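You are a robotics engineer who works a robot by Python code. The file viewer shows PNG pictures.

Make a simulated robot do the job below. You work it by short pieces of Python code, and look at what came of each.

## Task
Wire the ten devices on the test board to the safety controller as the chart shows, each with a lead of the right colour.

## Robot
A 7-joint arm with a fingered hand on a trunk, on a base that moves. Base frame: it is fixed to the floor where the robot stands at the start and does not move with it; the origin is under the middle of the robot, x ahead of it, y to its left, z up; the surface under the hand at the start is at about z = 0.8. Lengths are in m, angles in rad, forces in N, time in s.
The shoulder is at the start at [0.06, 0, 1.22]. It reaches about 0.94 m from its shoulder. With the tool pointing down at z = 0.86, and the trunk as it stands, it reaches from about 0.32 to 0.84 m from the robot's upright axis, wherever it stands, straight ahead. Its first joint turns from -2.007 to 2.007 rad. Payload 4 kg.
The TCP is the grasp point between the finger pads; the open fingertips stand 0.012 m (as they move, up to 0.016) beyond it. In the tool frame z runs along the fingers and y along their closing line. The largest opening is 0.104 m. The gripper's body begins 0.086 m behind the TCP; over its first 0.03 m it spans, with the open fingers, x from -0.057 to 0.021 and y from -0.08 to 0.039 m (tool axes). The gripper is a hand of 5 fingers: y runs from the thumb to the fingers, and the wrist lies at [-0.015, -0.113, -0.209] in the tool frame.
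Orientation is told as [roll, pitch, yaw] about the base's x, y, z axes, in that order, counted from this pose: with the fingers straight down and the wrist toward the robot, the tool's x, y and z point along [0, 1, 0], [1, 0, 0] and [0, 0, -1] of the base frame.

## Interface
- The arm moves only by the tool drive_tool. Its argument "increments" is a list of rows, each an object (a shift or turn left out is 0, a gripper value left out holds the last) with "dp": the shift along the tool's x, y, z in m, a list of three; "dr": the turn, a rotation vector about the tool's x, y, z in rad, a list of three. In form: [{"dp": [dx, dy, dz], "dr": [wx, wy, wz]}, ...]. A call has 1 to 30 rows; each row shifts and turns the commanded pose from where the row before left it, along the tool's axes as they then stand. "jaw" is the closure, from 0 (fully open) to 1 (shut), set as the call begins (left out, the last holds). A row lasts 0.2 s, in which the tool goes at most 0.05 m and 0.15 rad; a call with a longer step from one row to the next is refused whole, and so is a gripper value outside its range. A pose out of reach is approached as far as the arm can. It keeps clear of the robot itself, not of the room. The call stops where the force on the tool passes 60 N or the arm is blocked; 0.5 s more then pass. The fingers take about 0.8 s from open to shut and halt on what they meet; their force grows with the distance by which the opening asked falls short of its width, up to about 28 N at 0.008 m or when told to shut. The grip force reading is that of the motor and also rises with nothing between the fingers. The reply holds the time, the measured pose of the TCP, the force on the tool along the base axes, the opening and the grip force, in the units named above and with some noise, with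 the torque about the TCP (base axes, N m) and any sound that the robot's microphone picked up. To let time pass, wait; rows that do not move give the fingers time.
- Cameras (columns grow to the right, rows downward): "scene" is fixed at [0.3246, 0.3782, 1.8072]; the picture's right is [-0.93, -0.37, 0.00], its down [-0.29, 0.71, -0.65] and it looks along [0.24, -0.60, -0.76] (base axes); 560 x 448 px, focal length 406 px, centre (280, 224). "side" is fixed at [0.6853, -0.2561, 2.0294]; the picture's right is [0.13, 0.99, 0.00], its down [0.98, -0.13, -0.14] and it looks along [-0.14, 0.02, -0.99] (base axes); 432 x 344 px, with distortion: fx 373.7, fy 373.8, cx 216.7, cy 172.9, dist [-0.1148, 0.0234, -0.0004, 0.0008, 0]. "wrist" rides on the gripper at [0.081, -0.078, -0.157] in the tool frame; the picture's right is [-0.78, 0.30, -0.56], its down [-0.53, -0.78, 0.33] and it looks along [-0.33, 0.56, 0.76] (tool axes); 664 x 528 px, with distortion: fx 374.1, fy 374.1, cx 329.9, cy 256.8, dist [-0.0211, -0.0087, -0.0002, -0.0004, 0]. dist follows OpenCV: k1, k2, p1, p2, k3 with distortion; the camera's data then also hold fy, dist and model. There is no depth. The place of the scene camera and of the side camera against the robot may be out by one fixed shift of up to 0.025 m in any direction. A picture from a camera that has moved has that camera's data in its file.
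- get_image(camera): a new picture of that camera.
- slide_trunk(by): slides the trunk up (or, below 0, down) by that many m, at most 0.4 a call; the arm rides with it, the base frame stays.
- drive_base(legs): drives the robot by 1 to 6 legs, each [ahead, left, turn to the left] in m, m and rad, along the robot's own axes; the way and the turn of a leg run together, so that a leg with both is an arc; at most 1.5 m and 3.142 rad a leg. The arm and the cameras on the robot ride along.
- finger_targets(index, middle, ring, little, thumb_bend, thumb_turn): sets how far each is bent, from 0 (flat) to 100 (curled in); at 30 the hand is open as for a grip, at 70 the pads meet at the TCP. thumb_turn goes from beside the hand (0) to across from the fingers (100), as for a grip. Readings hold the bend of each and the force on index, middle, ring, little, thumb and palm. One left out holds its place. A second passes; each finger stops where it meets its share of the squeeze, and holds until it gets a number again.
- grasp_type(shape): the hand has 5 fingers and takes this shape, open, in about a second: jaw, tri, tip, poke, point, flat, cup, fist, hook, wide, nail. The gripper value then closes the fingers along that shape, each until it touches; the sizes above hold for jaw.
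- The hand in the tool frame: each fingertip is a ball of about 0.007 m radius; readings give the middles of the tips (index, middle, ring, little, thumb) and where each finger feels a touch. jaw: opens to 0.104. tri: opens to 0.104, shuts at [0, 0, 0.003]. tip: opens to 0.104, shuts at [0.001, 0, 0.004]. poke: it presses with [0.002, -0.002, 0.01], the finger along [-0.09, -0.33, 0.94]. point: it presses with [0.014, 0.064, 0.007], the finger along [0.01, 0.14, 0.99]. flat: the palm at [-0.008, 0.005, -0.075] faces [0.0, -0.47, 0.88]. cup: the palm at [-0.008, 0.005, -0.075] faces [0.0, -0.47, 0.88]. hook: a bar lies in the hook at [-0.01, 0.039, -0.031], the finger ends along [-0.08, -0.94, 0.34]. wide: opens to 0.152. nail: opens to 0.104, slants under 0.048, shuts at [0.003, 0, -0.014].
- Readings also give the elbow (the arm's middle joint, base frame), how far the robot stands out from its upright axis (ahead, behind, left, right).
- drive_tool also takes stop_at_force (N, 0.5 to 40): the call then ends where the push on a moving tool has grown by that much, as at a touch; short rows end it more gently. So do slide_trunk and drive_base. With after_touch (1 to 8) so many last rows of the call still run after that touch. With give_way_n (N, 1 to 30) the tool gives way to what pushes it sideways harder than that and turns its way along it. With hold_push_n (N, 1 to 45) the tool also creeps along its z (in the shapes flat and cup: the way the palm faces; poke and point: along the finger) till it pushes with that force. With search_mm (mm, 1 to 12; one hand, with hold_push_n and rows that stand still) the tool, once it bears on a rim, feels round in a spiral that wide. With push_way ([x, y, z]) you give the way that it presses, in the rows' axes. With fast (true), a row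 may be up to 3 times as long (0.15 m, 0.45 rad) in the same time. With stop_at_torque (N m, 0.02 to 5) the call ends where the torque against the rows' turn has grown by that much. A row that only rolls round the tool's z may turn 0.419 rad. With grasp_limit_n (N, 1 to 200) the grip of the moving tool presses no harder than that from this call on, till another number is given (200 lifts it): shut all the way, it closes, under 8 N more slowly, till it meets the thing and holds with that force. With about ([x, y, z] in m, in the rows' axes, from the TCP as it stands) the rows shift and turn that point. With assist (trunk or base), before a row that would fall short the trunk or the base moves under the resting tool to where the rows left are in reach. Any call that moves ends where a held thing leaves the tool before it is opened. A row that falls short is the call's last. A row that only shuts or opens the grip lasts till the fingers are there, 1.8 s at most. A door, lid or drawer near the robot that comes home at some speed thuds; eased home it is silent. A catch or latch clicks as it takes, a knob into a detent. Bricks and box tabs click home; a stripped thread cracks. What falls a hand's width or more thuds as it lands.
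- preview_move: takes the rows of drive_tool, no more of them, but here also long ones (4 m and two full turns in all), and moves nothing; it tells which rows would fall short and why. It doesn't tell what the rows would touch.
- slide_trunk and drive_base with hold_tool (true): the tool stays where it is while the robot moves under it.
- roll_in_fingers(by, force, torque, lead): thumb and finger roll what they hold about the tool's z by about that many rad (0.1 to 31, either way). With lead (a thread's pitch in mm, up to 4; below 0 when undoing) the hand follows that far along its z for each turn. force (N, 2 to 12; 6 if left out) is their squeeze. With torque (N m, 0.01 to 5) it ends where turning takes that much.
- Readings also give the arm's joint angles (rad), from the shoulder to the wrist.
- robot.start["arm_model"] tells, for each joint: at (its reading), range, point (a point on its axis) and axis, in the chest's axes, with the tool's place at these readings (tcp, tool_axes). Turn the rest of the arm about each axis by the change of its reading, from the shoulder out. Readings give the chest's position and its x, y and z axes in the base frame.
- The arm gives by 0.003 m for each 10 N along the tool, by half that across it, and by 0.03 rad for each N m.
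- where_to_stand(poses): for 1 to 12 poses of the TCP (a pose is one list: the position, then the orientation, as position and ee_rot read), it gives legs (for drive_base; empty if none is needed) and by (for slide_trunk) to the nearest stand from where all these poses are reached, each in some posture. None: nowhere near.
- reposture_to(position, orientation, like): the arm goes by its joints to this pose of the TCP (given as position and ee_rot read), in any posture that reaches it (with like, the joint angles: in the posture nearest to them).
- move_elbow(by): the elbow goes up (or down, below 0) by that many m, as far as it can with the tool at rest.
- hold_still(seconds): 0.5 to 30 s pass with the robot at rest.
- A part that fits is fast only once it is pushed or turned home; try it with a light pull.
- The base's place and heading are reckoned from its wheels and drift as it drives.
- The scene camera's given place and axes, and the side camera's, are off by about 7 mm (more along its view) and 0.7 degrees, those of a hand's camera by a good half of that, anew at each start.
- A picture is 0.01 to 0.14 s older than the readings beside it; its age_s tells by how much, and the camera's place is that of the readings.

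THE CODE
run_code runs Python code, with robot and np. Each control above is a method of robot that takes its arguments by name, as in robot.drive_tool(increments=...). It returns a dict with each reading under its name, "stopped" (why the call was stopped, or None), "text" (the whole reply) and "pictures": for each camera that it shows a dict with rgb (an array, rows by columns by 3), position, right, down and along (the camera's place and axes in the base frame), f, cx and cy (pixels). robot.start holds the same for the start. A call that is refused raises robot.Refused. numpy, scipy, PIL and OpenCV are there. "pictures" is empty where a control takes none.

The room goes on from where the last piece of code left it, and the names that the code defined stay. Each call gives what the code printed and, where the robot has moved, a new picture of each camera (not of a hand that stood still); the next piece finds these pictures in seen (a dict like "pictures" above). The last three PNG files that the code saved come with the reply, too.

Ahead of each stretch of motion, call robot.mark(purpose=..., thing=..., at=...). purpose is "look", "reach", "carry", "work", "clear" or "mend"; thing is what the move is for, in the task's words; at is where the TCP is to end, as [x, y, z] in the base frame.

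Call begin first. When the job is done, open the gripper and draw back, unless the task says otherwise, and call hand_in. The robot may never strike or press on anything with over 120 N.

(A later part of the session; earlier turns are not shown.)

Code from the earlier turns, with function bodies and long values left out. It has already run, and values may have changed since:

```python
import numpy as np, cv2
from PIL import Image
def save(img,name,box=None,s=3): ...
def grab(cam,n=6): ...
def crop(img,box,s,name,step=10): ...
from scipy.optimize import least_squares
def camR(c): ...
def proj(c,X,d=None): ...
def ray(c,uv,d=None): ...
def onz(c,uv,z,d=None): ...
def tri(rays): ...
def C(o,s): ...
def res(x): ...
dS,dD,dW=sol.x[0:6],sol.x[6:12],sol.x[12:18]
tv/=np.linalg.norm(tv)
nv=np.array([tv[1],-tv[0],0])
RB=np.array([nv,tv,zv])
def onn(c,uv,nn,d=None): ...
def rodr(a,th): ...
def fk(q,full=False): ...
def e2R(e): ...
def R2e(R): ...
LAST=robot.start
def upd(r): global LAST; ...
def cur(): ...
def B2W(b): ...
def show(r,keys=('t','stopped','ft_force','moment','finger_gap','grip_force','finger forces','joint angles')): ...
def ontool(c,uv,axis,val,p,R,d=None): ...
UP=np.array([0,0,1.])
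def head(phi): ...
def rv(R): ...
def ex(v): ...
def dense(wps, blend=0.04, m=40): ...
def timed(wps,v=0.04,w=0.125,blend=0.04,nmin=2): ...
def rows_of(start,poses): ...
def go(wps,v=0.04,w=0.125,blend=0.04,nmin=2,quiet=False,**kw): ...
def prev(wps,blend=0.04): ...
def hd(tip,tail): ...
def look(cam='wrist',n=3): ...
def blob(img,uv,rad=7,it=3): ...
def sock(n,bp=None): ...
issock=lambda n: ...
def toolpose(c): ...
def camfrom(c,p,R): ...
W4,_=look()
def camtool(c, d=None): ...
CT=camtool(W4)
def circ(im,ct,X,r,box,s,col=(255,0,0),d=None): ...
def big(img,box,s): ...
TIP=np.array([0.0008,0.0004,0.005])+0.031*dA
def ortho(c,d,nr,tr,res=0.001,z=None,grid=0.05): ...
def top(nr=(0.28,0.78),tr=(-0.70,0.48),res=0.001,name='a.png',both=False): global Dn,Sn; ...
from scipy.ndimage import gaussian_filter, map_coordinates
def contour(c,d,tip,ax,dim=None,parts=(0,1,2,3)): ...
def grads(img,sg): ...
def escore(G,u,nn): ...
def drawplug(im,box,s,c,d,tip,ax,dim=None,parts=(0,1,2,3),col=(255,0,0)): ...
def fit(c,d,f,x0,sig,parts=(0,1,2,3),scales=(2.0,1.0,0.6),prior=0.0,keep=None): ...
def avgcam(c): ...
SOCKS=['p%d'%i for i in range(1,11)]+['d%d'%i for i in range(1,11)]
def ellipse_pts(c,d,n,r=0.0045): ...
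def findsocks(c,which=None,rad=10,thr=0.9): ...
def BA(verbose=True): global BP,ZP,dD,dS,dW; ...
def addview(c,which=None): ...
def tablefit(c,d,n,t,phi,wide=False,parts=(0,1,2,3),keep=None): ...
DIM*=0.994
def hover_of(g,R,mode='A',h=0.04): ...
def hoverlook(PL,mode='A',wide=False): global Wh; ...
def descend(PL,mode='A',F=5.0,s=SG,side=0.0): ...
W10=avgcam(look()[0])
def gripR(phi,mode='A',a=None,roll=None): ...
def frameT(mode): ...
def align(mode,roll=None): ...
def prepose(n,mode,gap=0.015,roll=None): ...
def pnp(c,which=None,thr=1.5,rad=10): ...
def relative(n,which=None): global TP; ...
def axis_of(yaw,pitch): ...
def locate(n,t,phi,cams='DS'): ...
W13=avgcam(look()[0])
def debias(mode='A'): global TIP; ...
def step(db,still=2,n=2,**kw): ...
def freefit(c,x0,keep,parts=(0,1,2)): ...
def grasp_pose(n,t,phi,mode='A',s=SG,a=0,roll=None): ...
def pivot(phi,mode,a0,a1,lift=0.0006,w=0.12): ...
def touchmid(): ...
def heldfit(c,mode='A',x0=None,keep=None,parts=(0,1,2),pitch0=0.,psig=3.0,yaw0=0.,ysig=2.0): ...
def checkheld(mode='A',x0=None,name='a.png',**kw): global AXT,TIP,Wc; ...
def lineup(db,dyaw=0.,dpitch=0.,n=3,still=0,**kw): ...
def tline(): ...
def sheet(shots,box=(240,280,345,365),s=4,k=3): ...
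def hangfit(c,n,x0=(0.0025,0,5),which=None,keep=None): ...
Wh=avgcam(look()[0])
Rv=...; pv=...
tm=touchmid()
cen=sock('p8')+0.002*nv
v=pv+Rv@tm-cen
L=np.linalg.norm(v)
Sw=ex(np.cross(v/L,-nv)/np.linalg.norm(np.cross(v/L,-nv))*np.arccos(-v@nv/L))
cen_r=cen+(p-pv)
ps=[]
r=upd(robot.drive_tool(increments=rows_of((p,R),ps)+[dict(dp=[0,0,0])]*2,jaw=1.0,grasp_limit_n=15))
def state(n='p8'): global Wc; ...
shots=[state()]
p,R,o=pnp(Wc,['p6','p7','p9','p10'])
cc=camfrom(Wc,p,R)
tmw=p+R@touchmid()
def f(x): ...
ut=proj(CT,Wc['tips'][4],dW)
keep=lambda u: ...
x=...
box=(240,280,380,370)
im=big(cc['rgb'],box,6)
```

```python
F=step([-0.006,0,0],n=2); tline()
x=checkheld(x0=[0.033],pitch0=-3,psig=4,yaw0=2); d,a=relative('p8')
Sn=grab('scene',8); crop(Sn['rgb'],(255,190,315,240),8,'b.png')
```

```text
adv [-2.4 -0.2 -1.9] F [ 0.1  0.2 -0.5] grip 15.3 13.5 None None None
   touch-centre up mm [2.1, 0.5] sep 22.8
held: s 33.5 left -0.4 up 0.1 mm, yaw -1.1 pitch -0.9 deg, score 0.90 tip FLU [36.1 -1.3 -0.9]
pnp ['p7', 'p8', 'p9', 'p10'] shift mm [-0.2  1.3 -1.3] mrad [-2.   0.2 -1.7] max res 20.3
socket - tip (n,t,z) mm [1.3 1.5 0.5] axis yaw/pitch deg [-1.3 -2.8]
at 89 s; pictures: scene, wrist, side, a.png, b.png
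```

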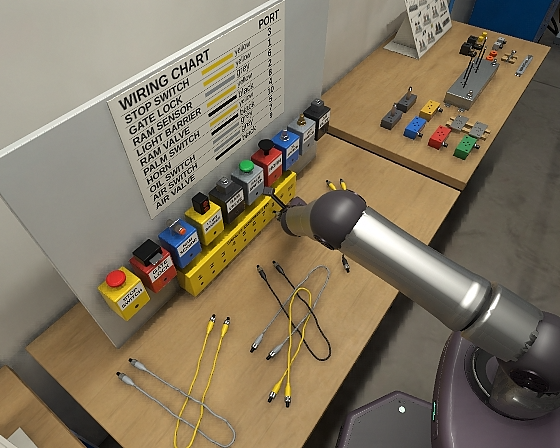

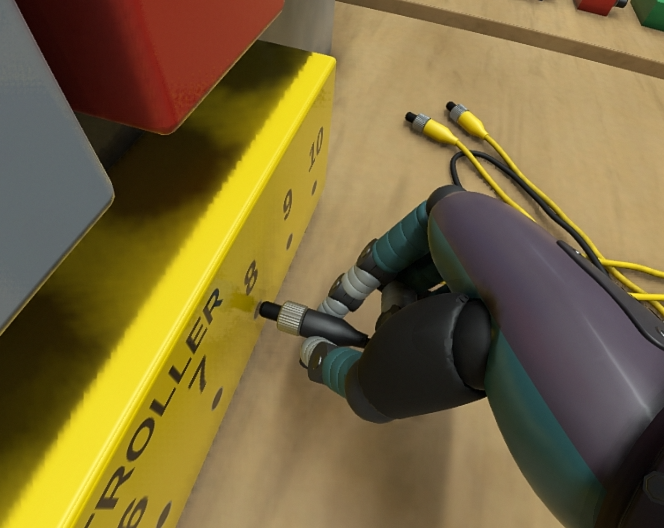

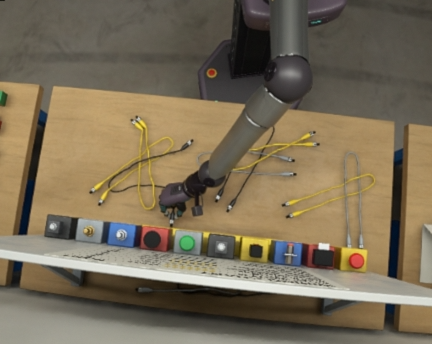

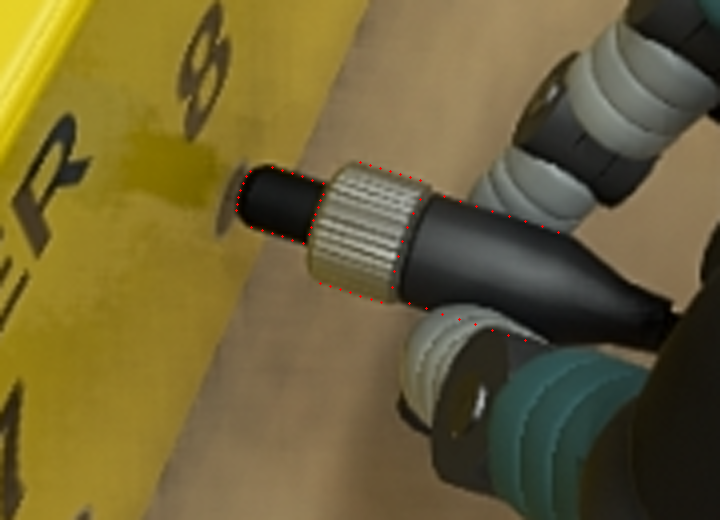

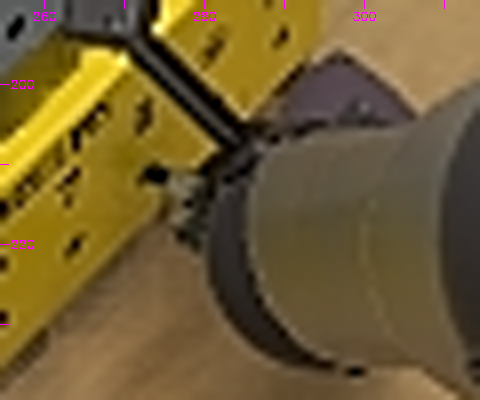

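```python
def tline(): 
    t=LAST.get('touch'); 
    if t and t[0] and t[4]:
        M=np.array(frameT('A')); ft=np.array(LAST['fingertips'])
        print('   idx',(M@ft[0]*1e3).round(1),'thb',(M@ft[4]*1e3).round(1),'touch',(M@t[0]*1e3).round(1),(M@t[4]*1e3).round(1))
p_pre=cur()[0]; tline()
r=lineup([0.0025,0.0013,0.0005],1.3,2.0,still=2); show(r,('ft_force','grip_force')); tline(); shots=[state()]
for i in range(5):
    F=step([0.001,0,0],n=1); tline(); shots.append(state())
    if F[0]<-4.5 or LAST['stopped'] or touchmid() is None: break
sheet(shots,(240,280,360,370))
```

```text
idx [  3.1 -10.4  -2.6] thb [ 3.1 12.4 -1. ] touch [ 2.4 -7.5 -0.5] [ 2.8  7.  -0.4]
TCP(board) [ 0.7055 -0.2339  0.8476] {'ft_force': [-1.4, -0.3, -0.6], 'grip_force': 15.2}
   idx [  3.1 -10.4  -2.6] thb [ 2.6 12.1 -1.5] touch [ 2.1 -7.  -2.1] [ 2.6  6.8 -0.9]
pnp ['p7', 'p9', 'p10'] shift mm [-0.   0.6 -0.4] mrad [ 0.1  0.1 -0.2] max res 0.2
   touch mid vs socket [-32.4  -0.4  -0.7]
adv [ 2.3  0.4 -1.1] F [-1.9 -0.7  0. ] grip 15.1 14.0 None None None
   idx [  3.1 -10.4  -2.6] thb [ 2.6 12.1 -1.5] touch [ 2.7 -7.4 -1.4] [ 1.9  7.4 -0.5]
pnp ['p7', 'p9', 'p10'] shift mm [-0.1  0.9  0.1] mrad [ 1.  -0.  -0.9] max res 0.7
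   touch mid vs socket [-32.4  -0.    0.6]
adv [ 2.8  0.1 -0.9] F [-3.1 -1.4 -0.2] grip 14.9 14.5 None None None
   idx [  3.  -11.1  -2.8] thb [ 2.6 12.1 -1.5] touch [ 3.7 -6.8 -1.2] [ 1.7  6.7 -1.2]
pnp ['p7', 'p9', 'p10'] shift mm [-0.   0.9 -0. ] mrad [ 0.6  0.  -0.8] max res 0.4
   touch mid vs socket [-31.5  -0.3   0.5]
adv [ 2.6  0.6 -1.3] F [-4.5 -0.7 -1. ] grip 14.5 14.7 None None None
   idx [  3.  -11.1  -2.8] thb [ 1.1 11.6 -2.1] touch [ 2.8 -6.7 -1.6] [ 1.5  7.1 -1. ]
pnp ['p7', 'p9', 'p10'] shift mm [-0.2 -0.2  0. ] mrad [ 0.1 -0.   0.1] max res 0.2
   touch mid vs socket [-31.7  -0.4   0.3]
adv [ 3.1 -0.3 -1.9] F [-6.2 -0.4 -1.5] grip 14.5 14.8 None None None
   idx [  3.  -11.1  -2.8] thb [ 1.1 11.6 -2.1] touch [ 2.4 -7.  -2.2] [ 0.   6.2 -1.5]
pnp ['p7', 'p9', 'p10'] shift mm [0.3 0.5 0.1] mrad [-0.3 -0.   0.2] max res 0.3
   touch mid vs socket [-32.1  -1.5  -0.4]
at 93 s; pictures: scene, wrist, side, a.png
```

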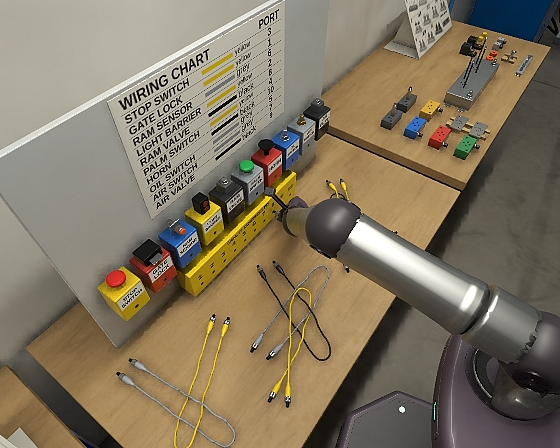

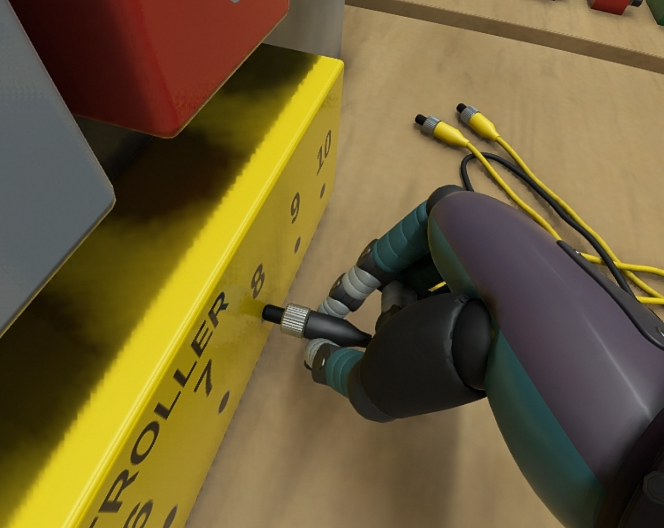

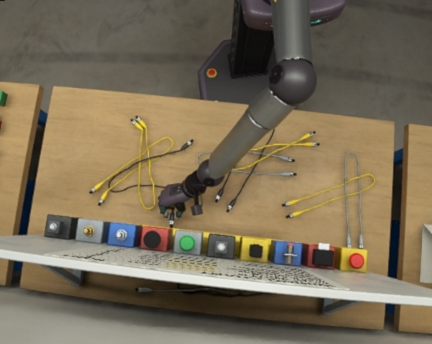

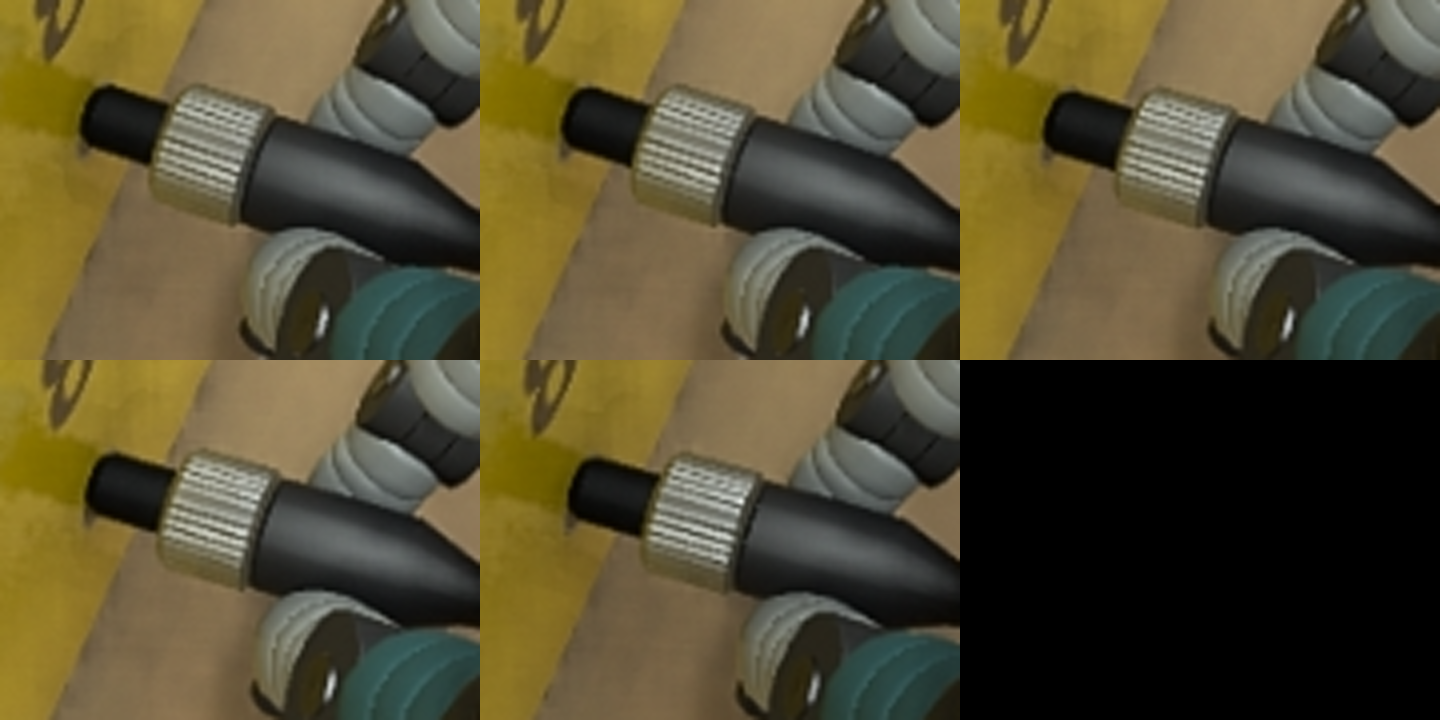

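```python
def rimfit(c,n,which=None,dn=0.0):
    p,R,o=pnp(c,which or [k for k in SOCKS if k!=n]); cc=camfrom(c,p,R); tmw=p+R@touchmid()
    def f(x):
        tip=sock(n)+B2W([dn+x[0],x[1],x[2]]); ax=tip-(tmw+B2W([0,x[3],x[4]])); return tip,ax/np.linalg.norm(ax),DIM
    ut=proj(CT,c['tips'][4],dW); keep=lambda u:(np.linalg.norm(u-ut,axis=1)>18)&(u[:,0]<360)&~((u[:,0]>ut[0])&(u[:,1]>ut[1]-19))
    best=None
    for t0,z0 in ((0,0),(0.001,0.003),(-0.001,-0.003)):
        x,sc=fit(cc,dW,f,np.array([0,t0,z0,0,0]),np.array([0.0001,0.001,0.0015,0.0006,0.0006]),prior=np.array([0.05,0,0,0.004,0.004]),keep=keep)
        if best is None or sc>best[1]: best=(x,sc)
    x,sc=best; tip,ax,_=f(x); print('tip on face at',(x*1e3).round(1),round(sc,3),'yaw/pitch',np.degrees(RB@ax)[1:].round(1))
    box=(240,280,380,370); im=big(cc['rgb'],box,6); drawplug(im,box,6,cc,dW,*f(x))
    for u in ellipse_pts(cc,dW,n)[1]: cv2.circle(im,(int((u[0]-box[0])*6),int((u[1]-box[1])*6)),1,(0,255,0),-1)
    Image.fromarray(im).save('a.png'); return x,cc
x,cc=rimfit(Wc,'p8',dn=0.0002)
u0=proj(cc,sock('p8'),dW); print('px per mm n,t,z',[(proj(cc,sock('p8')+0.001*e,dW)-u0).round(2) for e in (nv,tv,UP)])
```

```text
pnp ['p7', 'p9', 'p10'] shift mm [0.3 0.5 0.1] mrad [-0.3 -0.   0.2] max res 0.3
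tip on face at [ 0.  -2.3 -3.4 -0.2  1. ] 0.799 yaw/pitch [-1.2 -7.2]
px per mm n,t,z [array([-1.82, -0.59]), array([-0.79,  1.68]), array([-0.17, -0.87])]
at 93 s; pictures: a.png
```

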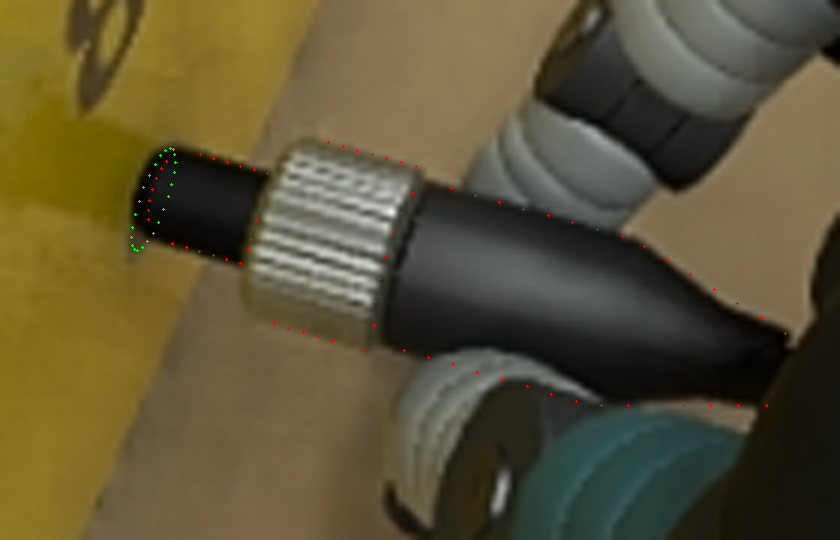

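```python
F=step([-0.006,0,0],n=1,still=0)
F=step([0.0,-0.0005,-0.0035],n=1,still=1); shots=[state()]; tline()
F=step([0.004,0,0],n=2); shots.append(state()); tline()
for i in range(4):
    if F[0]<-3.5 or LAST['stopped'] or touchmid() is None: break
    F=step([0.0012,0,0],n=1); tline(); shots.append(state())
sheet(shots,(240,280,360,370))
```

```text
adv [ 0.6  0.2 -1.6] F [-0.1  0.9 -0.7] grip 15.1 13.8 None None None
adv [-0.3  0.  -4.9] F [ 0.8 -0.1 -0.4] grip 15.1 15.0 None None None
pnp ['p6', 'p7', 'p9', 'p10'] shift mm [0.1 0.8 0.3] mrad [ 1.7 -0.   0.1] max res 0.5
   touch mid vs socket [-33.5   0.5  -3. ]
   idx [ 3.  -9.7 -3.1] thb [ 1.5 12.9 -2.7] touch [ 3.7 -6.8 -1.9] [ 2.  8. -1.]
adv [ 3.5 -0.  -5.1] F [-0.5  0.1 -0.1] grip 14.7 15.1 None None None
pnp ['p7', 'p9', 'p10'] shift mm [-0.3  0.5 -0.5] mrad [ 0.1  0.1 -0.2] max res 0.2
   touch mid vs socket [-32.3   0.7  -4.2]
   idx [ 3.  -9.7 -3.1] thb [ 0.8 13.4 -3.4] touch [ 2.3 -5.9 -1.5] [ 0.4  8.  -2.6]
adv [ 4.1 -0.3 -5.5] F [-3.1 -0.5  0.3] grip 14.8 15.2 None None None
   idx [ 3.  -9.7 -3.1] thb [ 0.8 13.4 -3.4] touch [ 1.7 -5.9 -1.7] [ 1.3  7.7 -0.8]
pnp ['p7', 'p9', 'p10'] shift mm [-0.3  0.5 -0.3] mrad [ 0.1  0.1 -0.5] max res 0.1
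   touch mid vs socket [-31.6   0.3  -3.6]
adv [ 4.1 -0.8 -5.1] F [-5.  -0.6 -0.2] grip 14.7 14.6 None None None
   idx [ 3.  -9.7 -3.1] thb [ 0.4 13.1 -1.9] touch [ 2.5 -6.  -1.5] [ 1.   8.5 -1.6]
pnp ['p7', 'p9', 'p10'] shift mm [-0.7  0.4 -0.3] mrad [-0.2  0.  -0.6] max res 0.3
   touch mid vs socket [-31.2   0.5  -4. ]
at 96 s; pictures: scene, wrist, side, a.png
```

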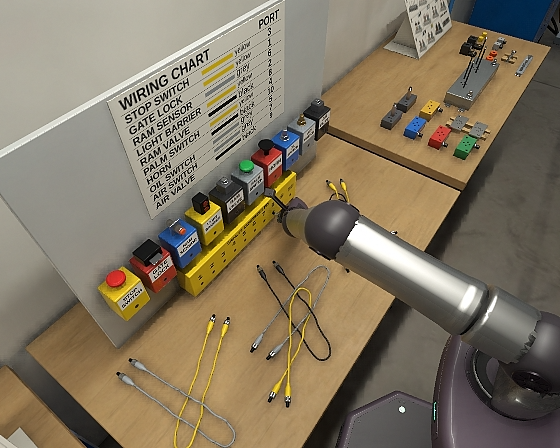

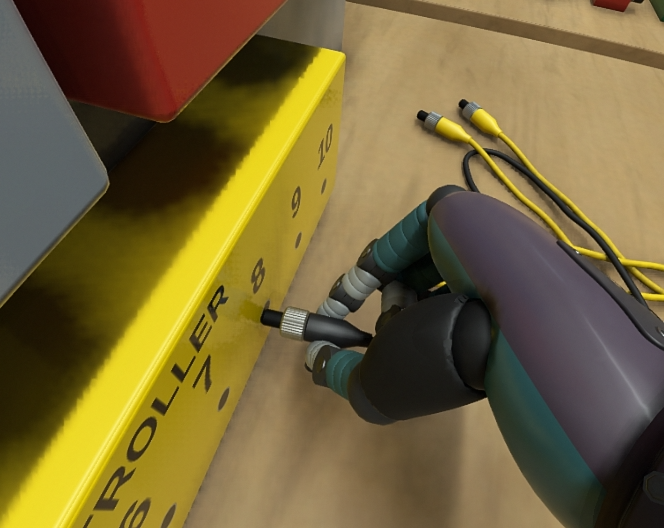

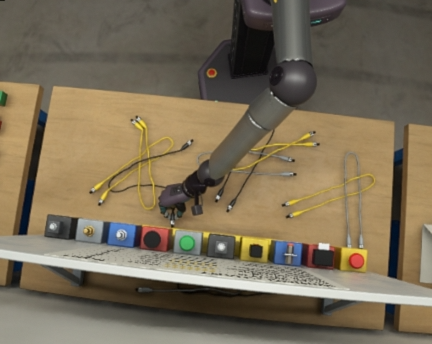

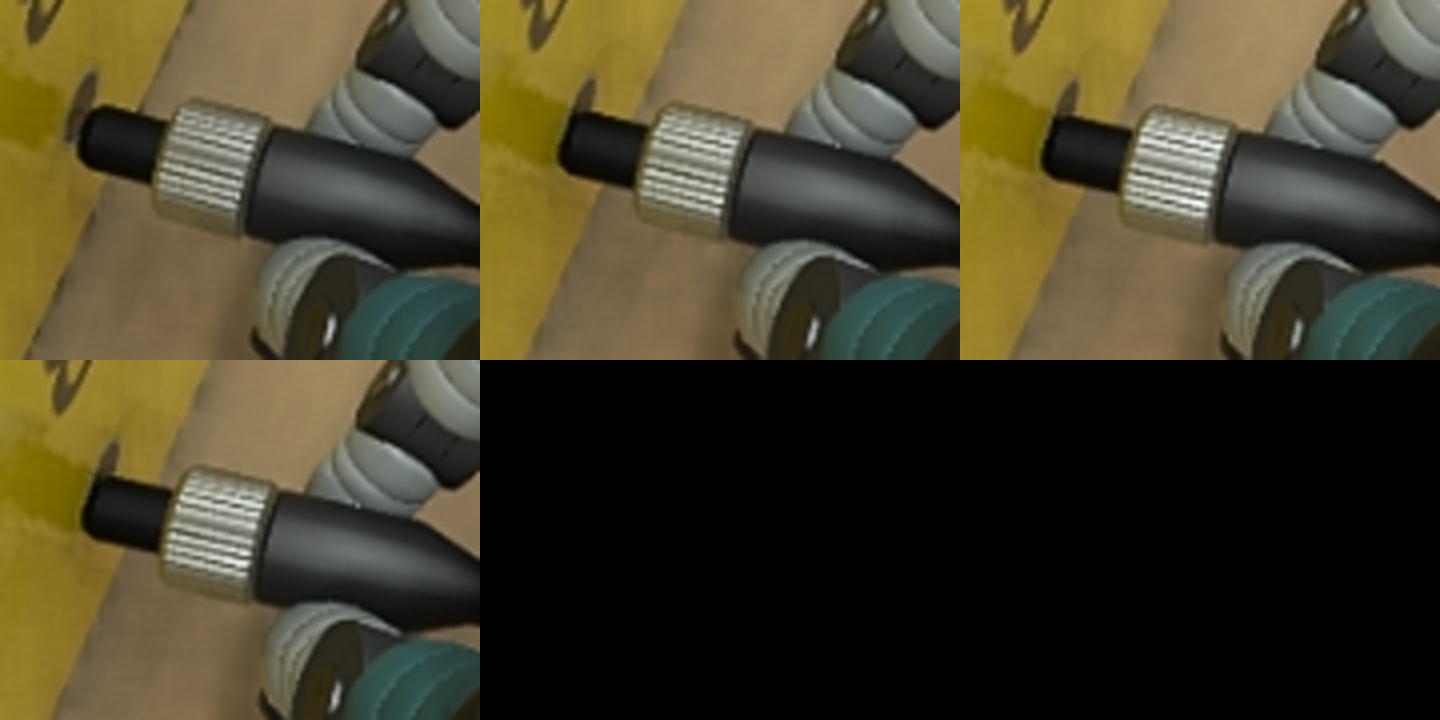

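```python
def edges(c,d,tip,ax,parts,keep,rng,G):
    u,nn,l=contour(c,d,tip,ax,DIM,parts); m=np.ones(len(u),bool) if keep is None else keep(u)>0
    ss=np.arange(-rng,rng+0.01,0.125); Pn=u[:,None,:]+ss[None,:,None]*nn[:,None,:]-0.5; co=[Pn[...,1],Pn[...,0]]
    g=np.array([map_coordinates(G[0][k],co,order=3,mode='nearest')*nn[:,0:1]+map_coordinates(G[1][k],co,order=3,mode='nearest')*nn[:,1:2] for k in range(3)])
    mag=np.sqrt((g**2).sum(0)+2*(g[0]-g[2])**2); j=np.argmax(mag*np.exp(-0.5*(ss/(1.2*rng))**2),1)
    j2=np.array([max(0,k-3)+np.argmax(mag[i,max(0,k-3):k+4]) for i,k in enumerate(j)])
    pk=mag[np.arange(len(u)),j2]; ok=m&(j2>0)&(j2<len(ss)-1)&(pk>4)
    return u+ss[j2][:,None]*nn,nn,l,ok,pk
def lgrads(img,sg=0.6):
    f=img.astype(float); return [gaussian_filter(f[...,k],sg,order=(0,1)) for k in range(3)],[gaussian_filter(f[...,k],sg,order=(1,0)) for k in range(3)]
ESIG=np.array([0.15,0.5,0.2,0.25,0.25,0.25])
def gn(c,d,f,x0,sig,parts=(0,1,2,3),keep=None,xs=None,rngs=(4,2.5,1.5,1.0),box=(150,220,440,440),full=False):
    sub=dict(c); x=np.array(x0 if xs is None else xs,float); sig=np.array(sig,float)
    sub['rgb']=c['rgb'][box[1]:box[3],box[0]:box[2]]; sub['cx']=c['cx']-box[0]; sub['cy']=c['cy']-box[1]; G=lgrads(sub['rgb'])
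    kp=None if keep is None else (lambda u:keep(u+np.array(box[:2])))
    for rng in rngs:
        tip,ax,_=f(x); q,nn,l,ok,pk=edges(sub,d,tip,ax,parts,kp,rng,G); w=np.minimum(1,pk/20)/ESIG[l]/1.5
        def res(y):
            u,_,l2=contour(sub,d,*f(y)[:2],DIM,parts)
            e=((u-q)*nn).sum(1) if len(u)==len(q) else np.full(len(q),5.)
            return np.r_[(e*w)[ok],(y-x0)/sig]
        s=least_squares(res,x,x_scale=sig,loss='soft_l1',f_scale=1.0); x=s.x
    cov=np.linalg.pinv(s.jac.T@s.jac); e=s.fun[:ok.sum()]/w[ok]
    if full: return x,np.sqrt(np.diag(cov)),s.cost,{int(k):(round(float(np.sqrt(np.mean(e[l[ok]==k]**2))),2),int((l[ok]==k).sum())) for k in set(l[ok])}
    return x,np.sqrt(np.diag(cov)),s.cost
def fkeep(c):
    ut=proj(CT,c['tips'][4],dW); return lambda u:(np.linalg.norm(u-ut,axis=1)>18)&(u[:,0]<358)&~((u[:,0]>ut[0])&(u[:,1]>ut[1]-19))
def toolfit(c,x0,sig=(0.004,0.004,0.005,6,8),xs=None,keep=None,mode='A',**kw):
    F,Lf,U=frameT(mode)
    def f(x):
        ax=F+np.tan(np.radians(x[3]))*Lf+np.tan(np.radians(x[4]))*U; ax/=np.linalg.norm(ax); return x[0]*F+x[1]*Lf+x[2]*U,ax,DIM
    return gn(camtool(c),dW,f,np.array(x0,float),sig,keep=keep or fkeep(c),xs=xs,full=True,**kw),f
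M=np.array(frameT('A'))
# check on pictures where the plug lay flat on the table at a known height
for nm,c in (('W10',W10),('W13',W13),('W4',avgcam(W4))):
    p,R,o=pnp(c); zt=lambda X:(p+R@X)[2]
    (x,sd,cost,st),f=toolfit(c,[0.034,0.001,-0.005,0,0],keep=lambda u:u[:,0]<358); tip,ax,_=f(x)
    print(nm,(x*[1e3,1e3,1e3,1,1]).round(1),(sd*[1e3,1e3,1e3,1,1]).round(1),'z tip %.4f pitch %.1f'%(zt(tip),np.degrees((R@ax)[2])),st)
for c in shots:
    p,R,o=pnp(c,['p6','p7','p9','p10'])
    (x,sd,cost,st),f=toolfit(c,[0.035,0.003,-0.001,5,-2]); tip,ax,_=f(x)
    print((x*[1e3,1e3,1e3,1,1]).round(1),(sd*[1e3,1e3,1e3,1,1]).round(1),'tip-socket',(RB@(p+R@tip-sock('p8'))*1e3).round(1),np.degrees(RB@R@ax)[1:].round(1),st)
box=(240,280,380,370); im=big(c['rgb'],box,6); drawplug(im,box,6,CT,dW,tip,ax); Image.fromarray(im).save('a.png')
```

```text
pnp ['p4', 'p5', 'p6', 'p7', 'p8', 'p9', 'p10'] shift mm [-0.3  0.5  0.1] mrad [ 0.2 -0.1  0.5] max res 0.4
W10 [33.1  2.2 -2.7  1.5  2.8] [0.2 0.3 0.6 0.3 0.8] z tip 0.8096 pitch 2.8 {0: (0.19, 19), 1: (0.51, 9), 2: (0.13, 16), 3: (0.5, 4), 4: (0.44, 7), 5: (0.45, 4)}
pnp ['p6', 'p7', 'p8', 'p9', 'p10'] shift mm [-0.6  1.  -0.4] mrad [-0.1  0.1  0.1] max res 0.4
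W13 [33.3  2.  -3.4  2.   3.3] [0.2 0.3 0.6 0.3 0.7] z tip 0.8089 pitch 4.0 {0: (0.27, 19), 1: (0.46, 13), 2: (0.19, 16), 3: (0.57, 8), 4: (0.35, 7), 5: (0.46, 4)}
pnp ['p4', 'p5', 'p6'] shift mm [ 0.1 -0.1 -0.3] mrad [ 0.1  0.5 -0.4] max res 0.1
W4 [33.5  2.1 -8.1  1.6  1. ] [0.2 0.3 0.7 0.4 0.9] z tip 0.8058 pitch 1.2 {0: (0.26, 19), 1: (0.28, 14), 2: (0.22, 16), 3: (0.54, 8), 4: (0.7, 7), 5: (0.64, 6)}
pnp ['p6', 'p7', 'p9', 'p10'] shift mm [0.1 0.8 0.3] mrad [ 1.7 -0.   0.1] max res 0.5
[34.5  2.2  0.7  2.6 -0.4] [0.4 0.5 1.2 0.5 0.8] tip-socket [-1.8  2.7 -1. ] [ 3.6 -0.7] {0: (0.19, 19), 1: (0.28, 14), 2: (0.22, 9), 3: (0.6, 3), 4: (0.27, 7), 5: (1.34, 3)}
pnp ['p7', 'p9', 'p10'] shift mm [-0.3  0.5 -0.5] mrad [ 0.1  0.1 -0.2] max res 0.2
[34.4  2.4 -0.7  2.8 -2.1] [0.3 0.4 1.1 0.5 0.9] tip-socket [ 0.8  2.7 -3.1] [ 3.8 -2.4] {0: (0.26, 19), 1: (0.21, 14), 2: (0.24, 10), 3: (0.53, 3), 4: (0.69, 7), 5: (0.56, 7)}
pnp ['p7', 'p9', 'p10'] shift mm [-0.3  0.5 -0.3] mrad [ 0.1  0.1 -0.5] max res 0.1
[33.5  3.5  0.8  4.4 -0.2] [0.3 0.4 1.1 0.6 1. ] tip-socket [ 0.5  3.4 -1.7] [ 5.4 -0.4] {0: (0.16, 19), 1: (0.23, 14), 2: (0.22, 9), 3: (0.55, 3), 4: (0.66, 5), 5: (1.01, 3)}
pnp ['p7', 'p9', 'p10'] shift mm [-0.7  0.4 -0.3] mrad [-0.2  0.  -0.6] max res 0.3
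[33.2  4.1  2.2  5.   1.1] [0.3 0.4 0.9 0.5 0.9] tip-socket [ 0.2  3.8 -0.5] [5.9 0.8] {0: (0.13, 19), 1: (0.34, 14), 2: (0.25, 9), 3: (0.6, 3), 4: (0.55, 7), 5: (1.22, 2)}
at 96 s; pictures: a.png
```

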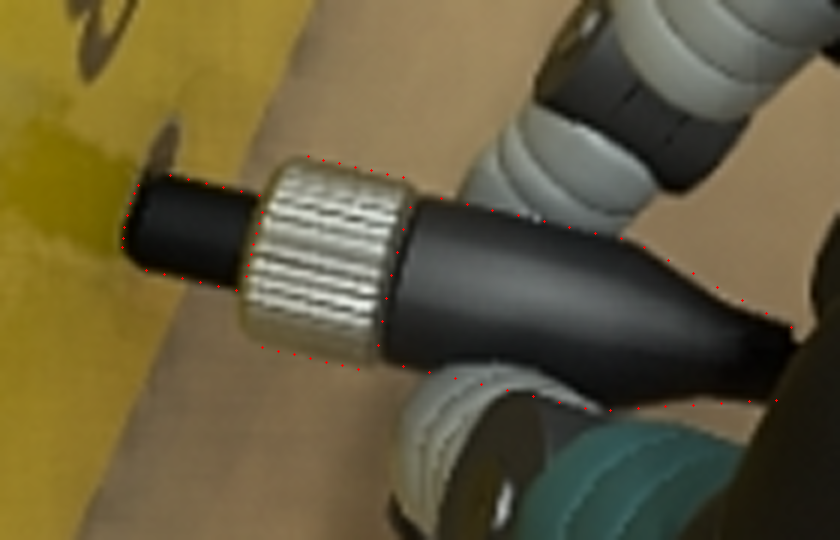

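```python
XH=x.copy()
def measure(n,mode='A',which=None,x0=None,sig=(0.004,0.004,0.0015,6,2.0),draw=True,keep=None,parts=(0,1,2,3)):
    global Wc,TIP,AXT,XH,TP
    Wc=avgcam(look(n=4)[0]); p,R,o=pnp(Wc,which or [k for k in SOCKS if k!=n]); TP=(p,R); best=None
    x0=XH if x0 is None else np.array(x0,float)
    for dl in (0,-0.003,0.003):
        xs=x0.copy(); xs[1]+=dl; xs[3]+=np.degrees(dl/0.033)
        (x,sd,cost,st),f=toolfit(Wc,x0,sig,xs=xs,mode=mode,keep=keep,parts=parts); cost+=3*(60-sum(v[1] for v in st.values()))
        if best is None or cost<best[0]: best=(cost,x,sd,st)
    _,x,sd,st=best; XH=x; TIP,AXT,_=f(x); d=RB@(sock(n)-(p+R@TIP)); a=np.degrees(RB@R@AXT)[1:]
    print('in hand',(x*[1e3,1e3,1e3,1,1]).round(1),'rms0',st.get(0),'| socket - tip',(d*1e3).round(1),'yaw/pitch',a.round(1))
    if draw:
        box=(220,270,380,380); im=big(Wc['rgb'],box,4); drawplug(im,box,4,CT,dW,TIP,AXT)
        for u in ellipse_pts(camfrom(Wc,p,R),dW,n)[1]: cv2.circle(im,(int((u[0]-box[0])*4),int((u[1]-box[1])*4)),1,(0,255,0),-1)
        Wc['drawn']=im
    return d,a
def sheet2(cs,k=2):
    ims=[c['drawn'] for c in cs]; ims+=[0*ims[0]]*(-len(ims)%k)
    Image.fromarray(np.vstack([np.hstack(ims[i:i+k]) for i in range(0,len(ims),k)])).save('a.png')
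F=step([-0.0055,0,0],n=2,still=0); XH=np.array([0.0345,0.0022,0.0007,2.6,-0.4])
d,a=measure('p8'); shots=[Wc]
r=lineup([d[0]-0.0012,d[1],d[2]],-a[0],-a[1]*0.5); d,a=measure('p8'); shots.append(Wc); tline()
sheet2(shots)
```

```text
adv [ 0.1  2.2 -5. ] F [-0.   0.1 -0.1] grip 15.3 14.0 None None None
pnp ['p6', 'p7', 'p9', 'p10'] shift mm [ 0.5 -0.9  0.3] mrad [ 1.  -0.1 -0.8] max res 0.3
in hand [34.9  2.6 -0.3  3.2 -1.6] rms0 (0.27, 19) | socket - tip [ 0.9 -3.8  1.8] yaw/pitch [ 4.3 -1.9]
pnp ['p7', 'p9', 'p10'] shift mm [-0.3  0.1 -0.4] mrad [0.6 0.1 0.2] max res 0.4
in hand [34.9  2.6 -0.4  3.4 -1.7] rms0 (0.24, 19) | socket - tip [1.3 0.5 1.1] yaw/pitch [ 0.3 -0.8]
   idx [ 3.  -9.7 -3.1] thb [ 0.5 12.8 -1.7] touch [ 3.  -6.5 -1.6] [ 2.2  8.3 -1.4]
at 98 s; pictures: scene, wrist, side, a.png
```

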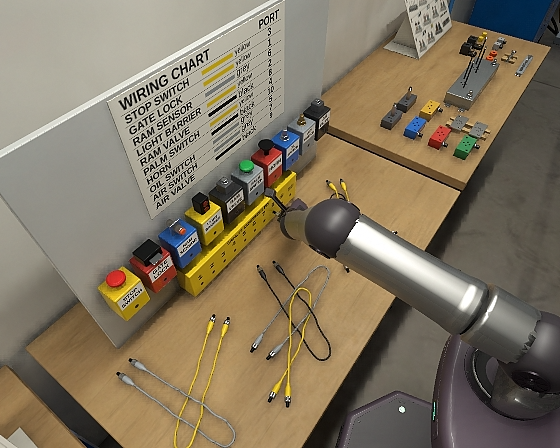

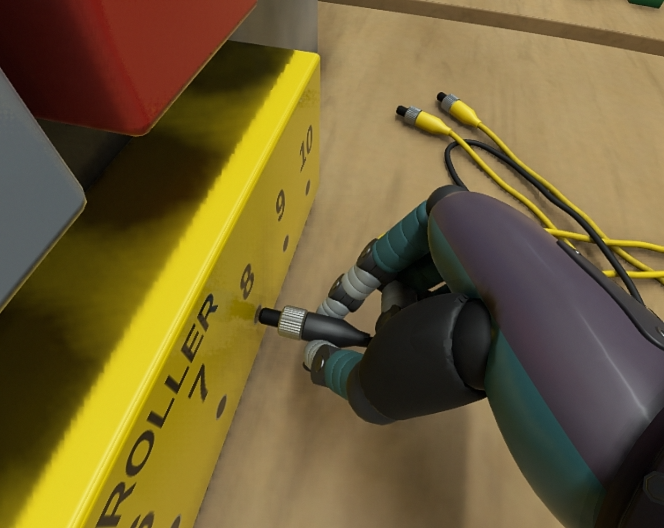

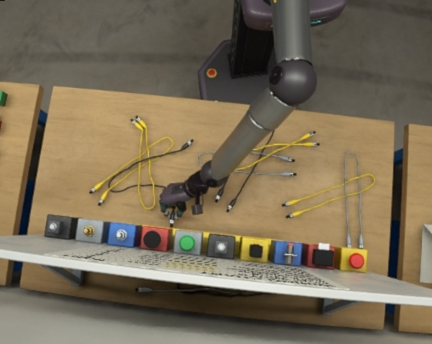

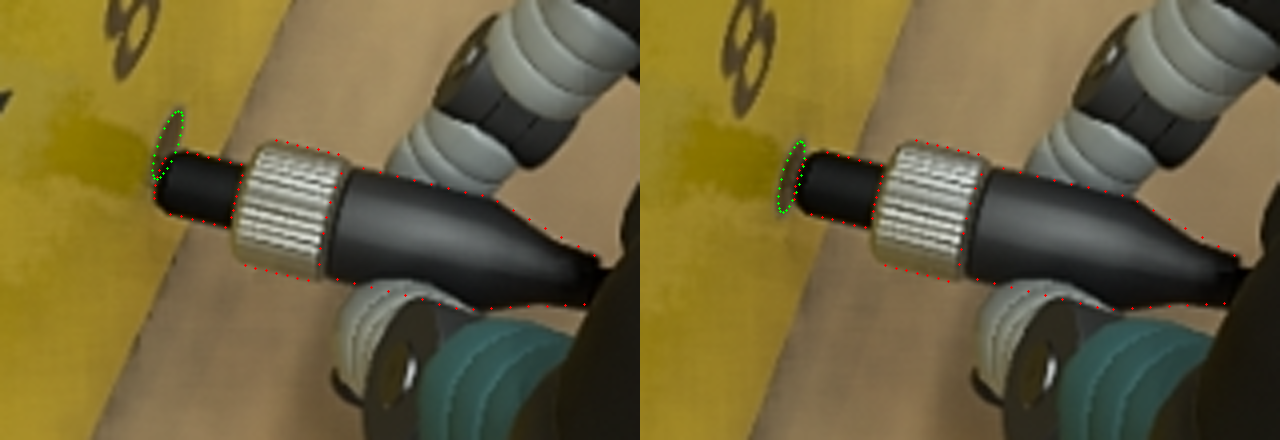

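```python
p_pre=cur()[0]; shots=[]
F=step([0.0025,0.0003,0.0006],n=2); tline(); shots.append(state())
for i in range(5):
    if F[0]<-6 or LAST['stopped'] or touchmid() is None: break
    F=step([0.0015,0,0],n=1); tline(); shots.append(state())
sheet(shots,(240,280,360,370))
```

```text
adv [ 2.2 -0.9  0.2] F [-0.8  0.3 -0.1] grip 15.5 13.9 None None None
   idx [ 3.  -9.7 -3.1] thb [ 0.5 12.8 -1.7] touch [ 3.6 -6.  -1.2] [ 2.   8.5 -1.1]
pnp ['p7', 'p9', 'p10'] shift mm [0.3 0.8 0.1] mrad [ 0.6 -0.  -0.8] max res 0.5
   touch mid vs socket [-31.    0.1  -1.8]
adv [ 3.6 -0.4  0.5] F [-2.8 -0.  -0.3] grip 14.6 13.2 None None None
   idx [ 3.  -9.7 -3.1] thb [ 1.4 11.5 -3. ] touch [ 2.6 -5.7 -2. ] [ 1.1  8.1 -1.4]
pnp ['p7', 'p9', 'p10'] shift mm [-0.   0.1 -0. ] mrad [-0.8  0.   0.3] max res 0.5
   touch mid vs socket [-31.3  -0.2  -2.6]
adv [ 4.1 -0.8  0.2] F [-5.3  0.5 -0.7] grip 14.7 13.5 None None None
   idx [ 3.  -9.7 -3.1] thb [ 1.4 11.5 -3. ] touch [ 2.7 -7.4 -1.8] [ 1.6  7.4 -1.6]
pnp ['p7', 'p9', 'p10'] shift mm [-0.2  0.2  0. ] mrad [ 1.  -0.   0.4] max res 1.0
   touch mid vs socket [-30.6  -1.7  -2.8]
adv [ 3.1 -1.4 -0.4] F [-6.6  0.3 -1.4] grip 14.2 13.7 None None None
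   idx [ 3.  -9.7 -3.1] thb [-0.4 11.7 -2. ] touch [ 2.1 -6.3 -2.5] [ 0.5  7.1 -2.3]
pnp ['p7', 'p9', 'p10'] shift mm [ 0.7  0.6 -0.2] mrad [-0.7  0.   0.8] max res 0.5
   touch mid vs socket [-31.4  -1.3  -4.1]
at 101 s; pictures: scene, wrist, side, a.png
```

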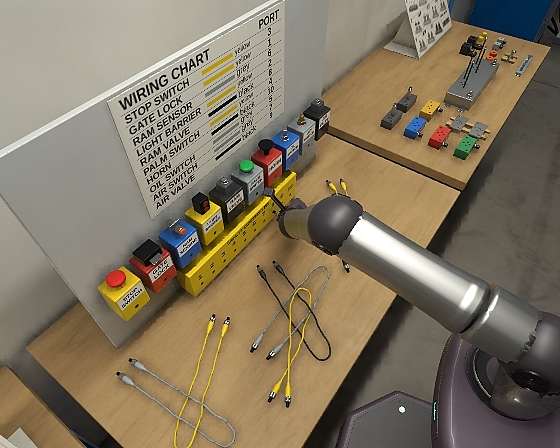

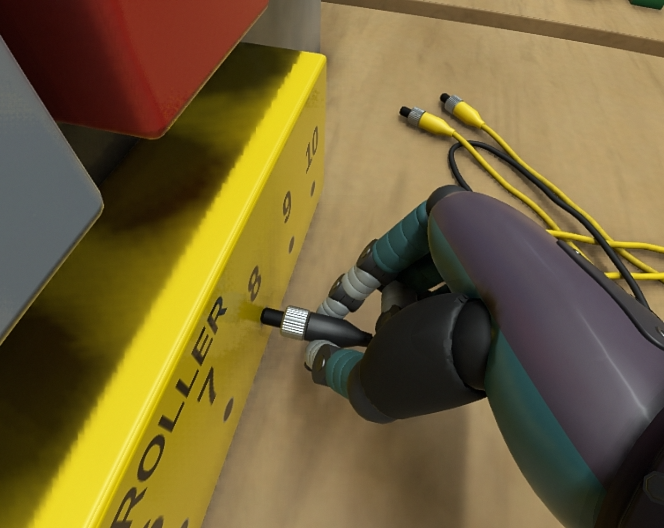

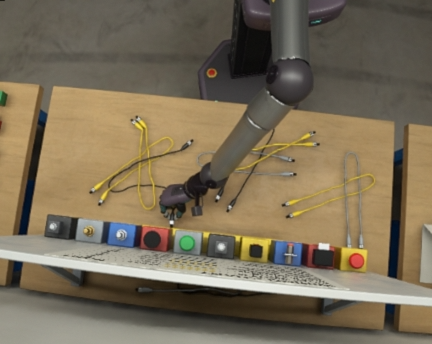

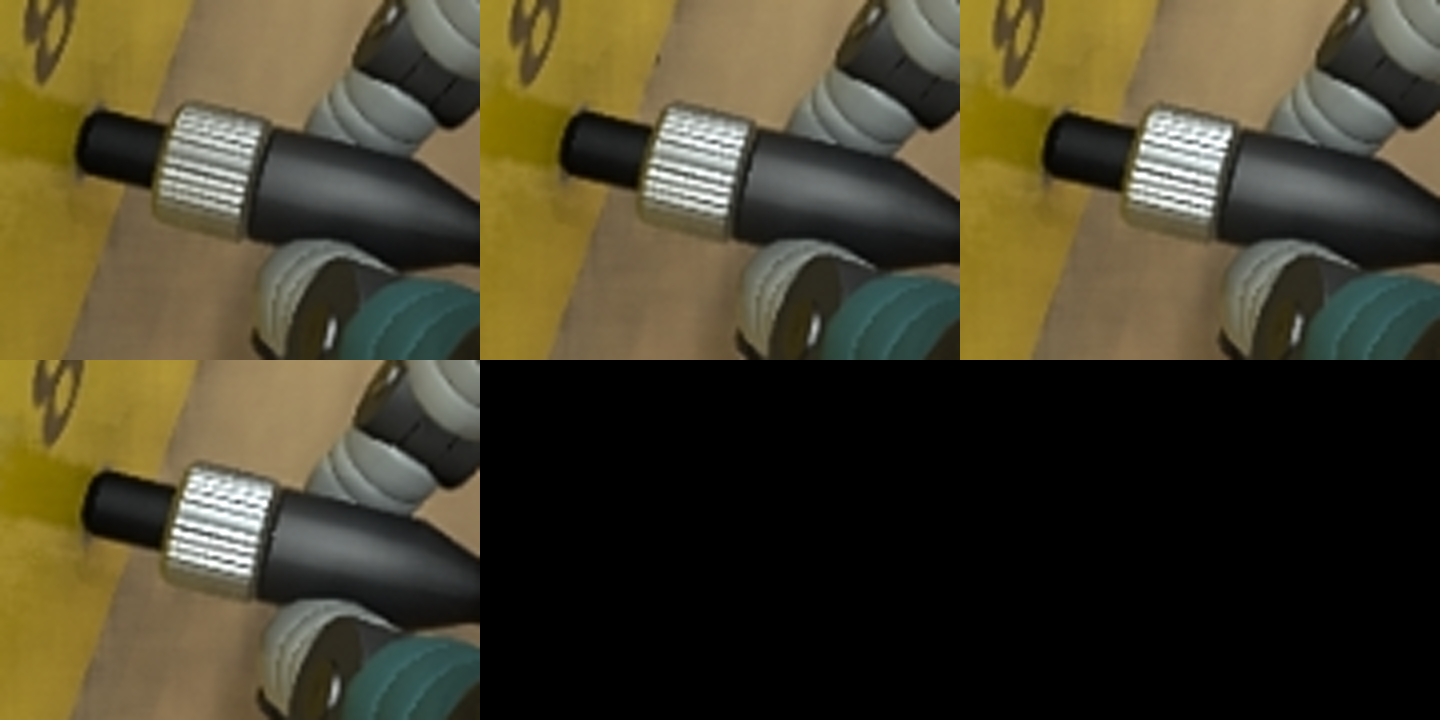

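```python
def rimfit(c,n,which=None,dn=0.0,keep=None):
    p,R,o=pnp(c,which or [k for k in SOCKS if k!=n]); cc=camfrom(c,p,R)
    f=lambda x:(sock(n)+B2W([dn+x[0],x[1],x[2]]),axis_of(x[3],x[4]),DIM); best=None
    for t0,z0 in ((0,0),(0.001,0.003),(0.002,0.005),(-0.001,-0.003),(0.003,0),(-0.003,0)):
        x,sd,cost,st=gn(cc,dW,f,np.zeros(5),[0.00003,0.01,0.01,8,8],keep=keep or fkeep(c),xs=[0,t0,z0,0,0],full=True); cost+=3*(60-sum(v[1] for v in st.values()))
        if best is None or cost<best[0]: best=(cost,x,sd,st)
    cost,x,sd,st=best; print('tip on face at',(x*[1e3,1e3,1e3,1,1]).round(1),(sd*[1e3,1e3,1e3,1,1]).round(1),round(cost,1),st)
    box=(245,290,315,345); im=big(cc['rgb'],box,10); drawplug(im,box,10,cc,dW,*f(x))
    for u in ellipse_pts(cc,dW,n)[1]: cv2.circle(im,(int((u[0]-box[0])*10),int((u[1]-box[1])*10)),1,(0,255,0),-1)
    c['drawn']=im; return x
for c in (shots[0],shots[1],shots[3]): rimfit(c,'p8',['p6','p7','p9','p10'])
sheet2([shots[0],shots[3]])
```

```text
pnp ['p7', 'p9', 'p10'] shift mm [0.3 0.8 0.1] mrad [ 0.6 -0.  -0.8] max res 0.5
tip on face at [-0.   1.5  3.8  2.1  4.1] [0.  0.1 0.3 0.3 0.6] 27.8 {0: (0.16, 19), 1: (0.39, 14), 2: (0.15, 9), 3: (0.58, 2), 4: (0.28, 7), 5: (0.05, 3)}
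pnp ['p7', 'p9', 'p10'] shift mm [-0.   0.1 -0. ] mrad [-0.8  0.   0.3] max res 0.5
tip on face at [0.  1.5 4.1 2.8 5.1] [0.  0.1 0.3 0.3 0.6] 30.4 {0: (0.13, 19), 1: (0.48, 14), 2: (0.1, 8), 3: (0.62, 2), 4: (0.13, 7), 5: (0.49, 3)}
pnp ['p7', 'p9', 'p10'] shift mm [ 0.7  0.6 -0.2] mrad [-0.7  0.   0.8] max res 0.5
tip on face at [0.  1.6 4.6 3.7 7. ] [0.  0.1 0.3 0.3 0.6] 31.6 {0: (0.13, 19), 1: (0.46, 14), 2: (0.13, 9), 3: (0.49, 2), 4: (0.08, 7), 5: (0.01, 1)}
at 101 s; pictures: a.png
```

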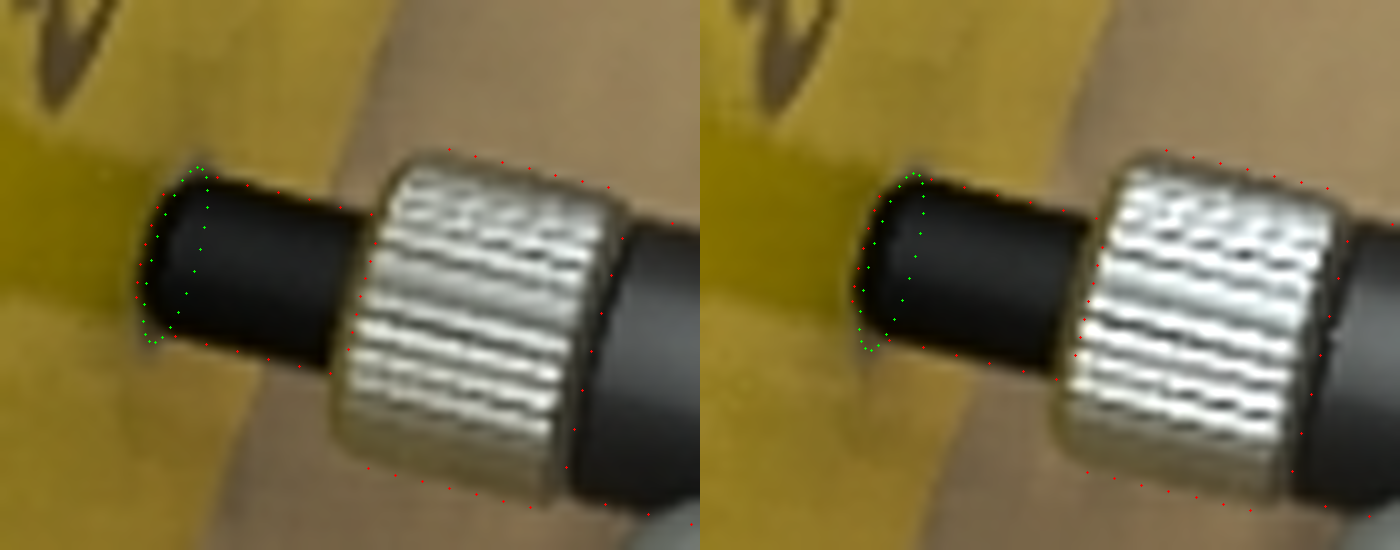

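```python
c=shots[0]; p,R,o=pnp(c,['p6','p7','p9','p10']); tipT=R.T@(sock('p8')+B2W([0,0.0015,0.0038])-p); axT=R.T@axis_of(2.1,4.1)
XH=np.r_[M@tipT,np.degrees(np.arctan((M@axT)[1:]/(M@axT)[0]))]; print(XH)
F=step([-0.008,0,0],n=2,still=0)
SIGF=(0.004,0.004,0.0003,6,0.7)
d,a=measure('p8',sig=SIGF); shots=[Wc]
r=lineup([d[0]-0.001,d[1],d[2]],-a[0],-a[1]); d,a=measure('p8',sig=SIGF); shots.append(Wc); tline()
p_pre=cur()[0]
F=step([d[0]+0.002,d[1],d[2]],n=2); tline(); measure('p8',sig=SIGF); shots.append(Wc)
if F[0]>-3: F=step([0.002,0,0],n=1); tline(); measure('p8',sig=SIGF); shots.append(Wc)
sheet2(shots)
```

```text
pnp ['p7', 'p9', 'p10'] shift mm [0.3 0.8 0.1] mrad [ 0.6 -0.  -0.8] max res 0.5
[3.38222734e-02 4.37188691e-03 3.99275196e-03 5.18282495e+00
 3.17528992e+00]
adv [-0.9  0.5  1.6] F [-0.9 -0.3 -1. ] grip 15.2 13.3 None None None
pnp ['p7', 'p9', 'p10'] shift mm [ 1.   0.2 -0. ] mrad [ 0.6  0.  -0.1] max res 0.3
in hand [35.2 -0.5  4.  -2.6  0.9] rms0 (0.17, 19) | socket - tip [ 1.9  3.5 -4.6] yaw/pitch [-5.6  1.9]
pnp ['p6', 'p7', 'p9', 'p10'] shift mm [-0.3 -0.  -0.2] mrad [-0.2  0.  -1.1] max res 1.2
in hand [34.6  1.   3.9 -0.9  0.3] rms0 (0.15, 19) | socket - tip [ 2.3 -1.3  0.9] yaw/pitch [ 1.4 -0.4]
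   idx [ 3.  -9.7 -3.1] thb [ 3.  11.8 -1.1] touch [ 3.  -6.8 -1.4] [ 2.2  7.2 -1.1]
adv [ 4.9 -1.2  1. ] F [-0.   0.  -0.3] grip 6.6 0.1 None None None
pnp ['p7', 'p9', 'p10'] shift mm [-0.4  0.2 -0.8] mrad [ 1.2  0.1 -1.9] max res 0.4
in hand [35.5 -3.7  3.8 -8.4 -0.5] rms0 (0.55, 12) | socket - tip [-2.9  5.  -0.4] yaw/pitch [-6.1 -1.3]
adv [ 6.3  0.3 -0.4] F [-0.2  0.2 -0.2] grip 14.6 2.6 None None None
pnp ['p7', 'p9', 'p10'] shift mm [-0.2  0.2  0.3] mrad [-0.4 -0.1 -0.3] max res 0.2
in hand [37.6 -5.9  3.9 -8.8  8.8] rms0 (0.49, 9) | socket - tip [-7.2  6.4 -0.7] yaw/pitch [-6.4  7.9]
at 106 s; pictures: scene, wrist, side, a.png
```

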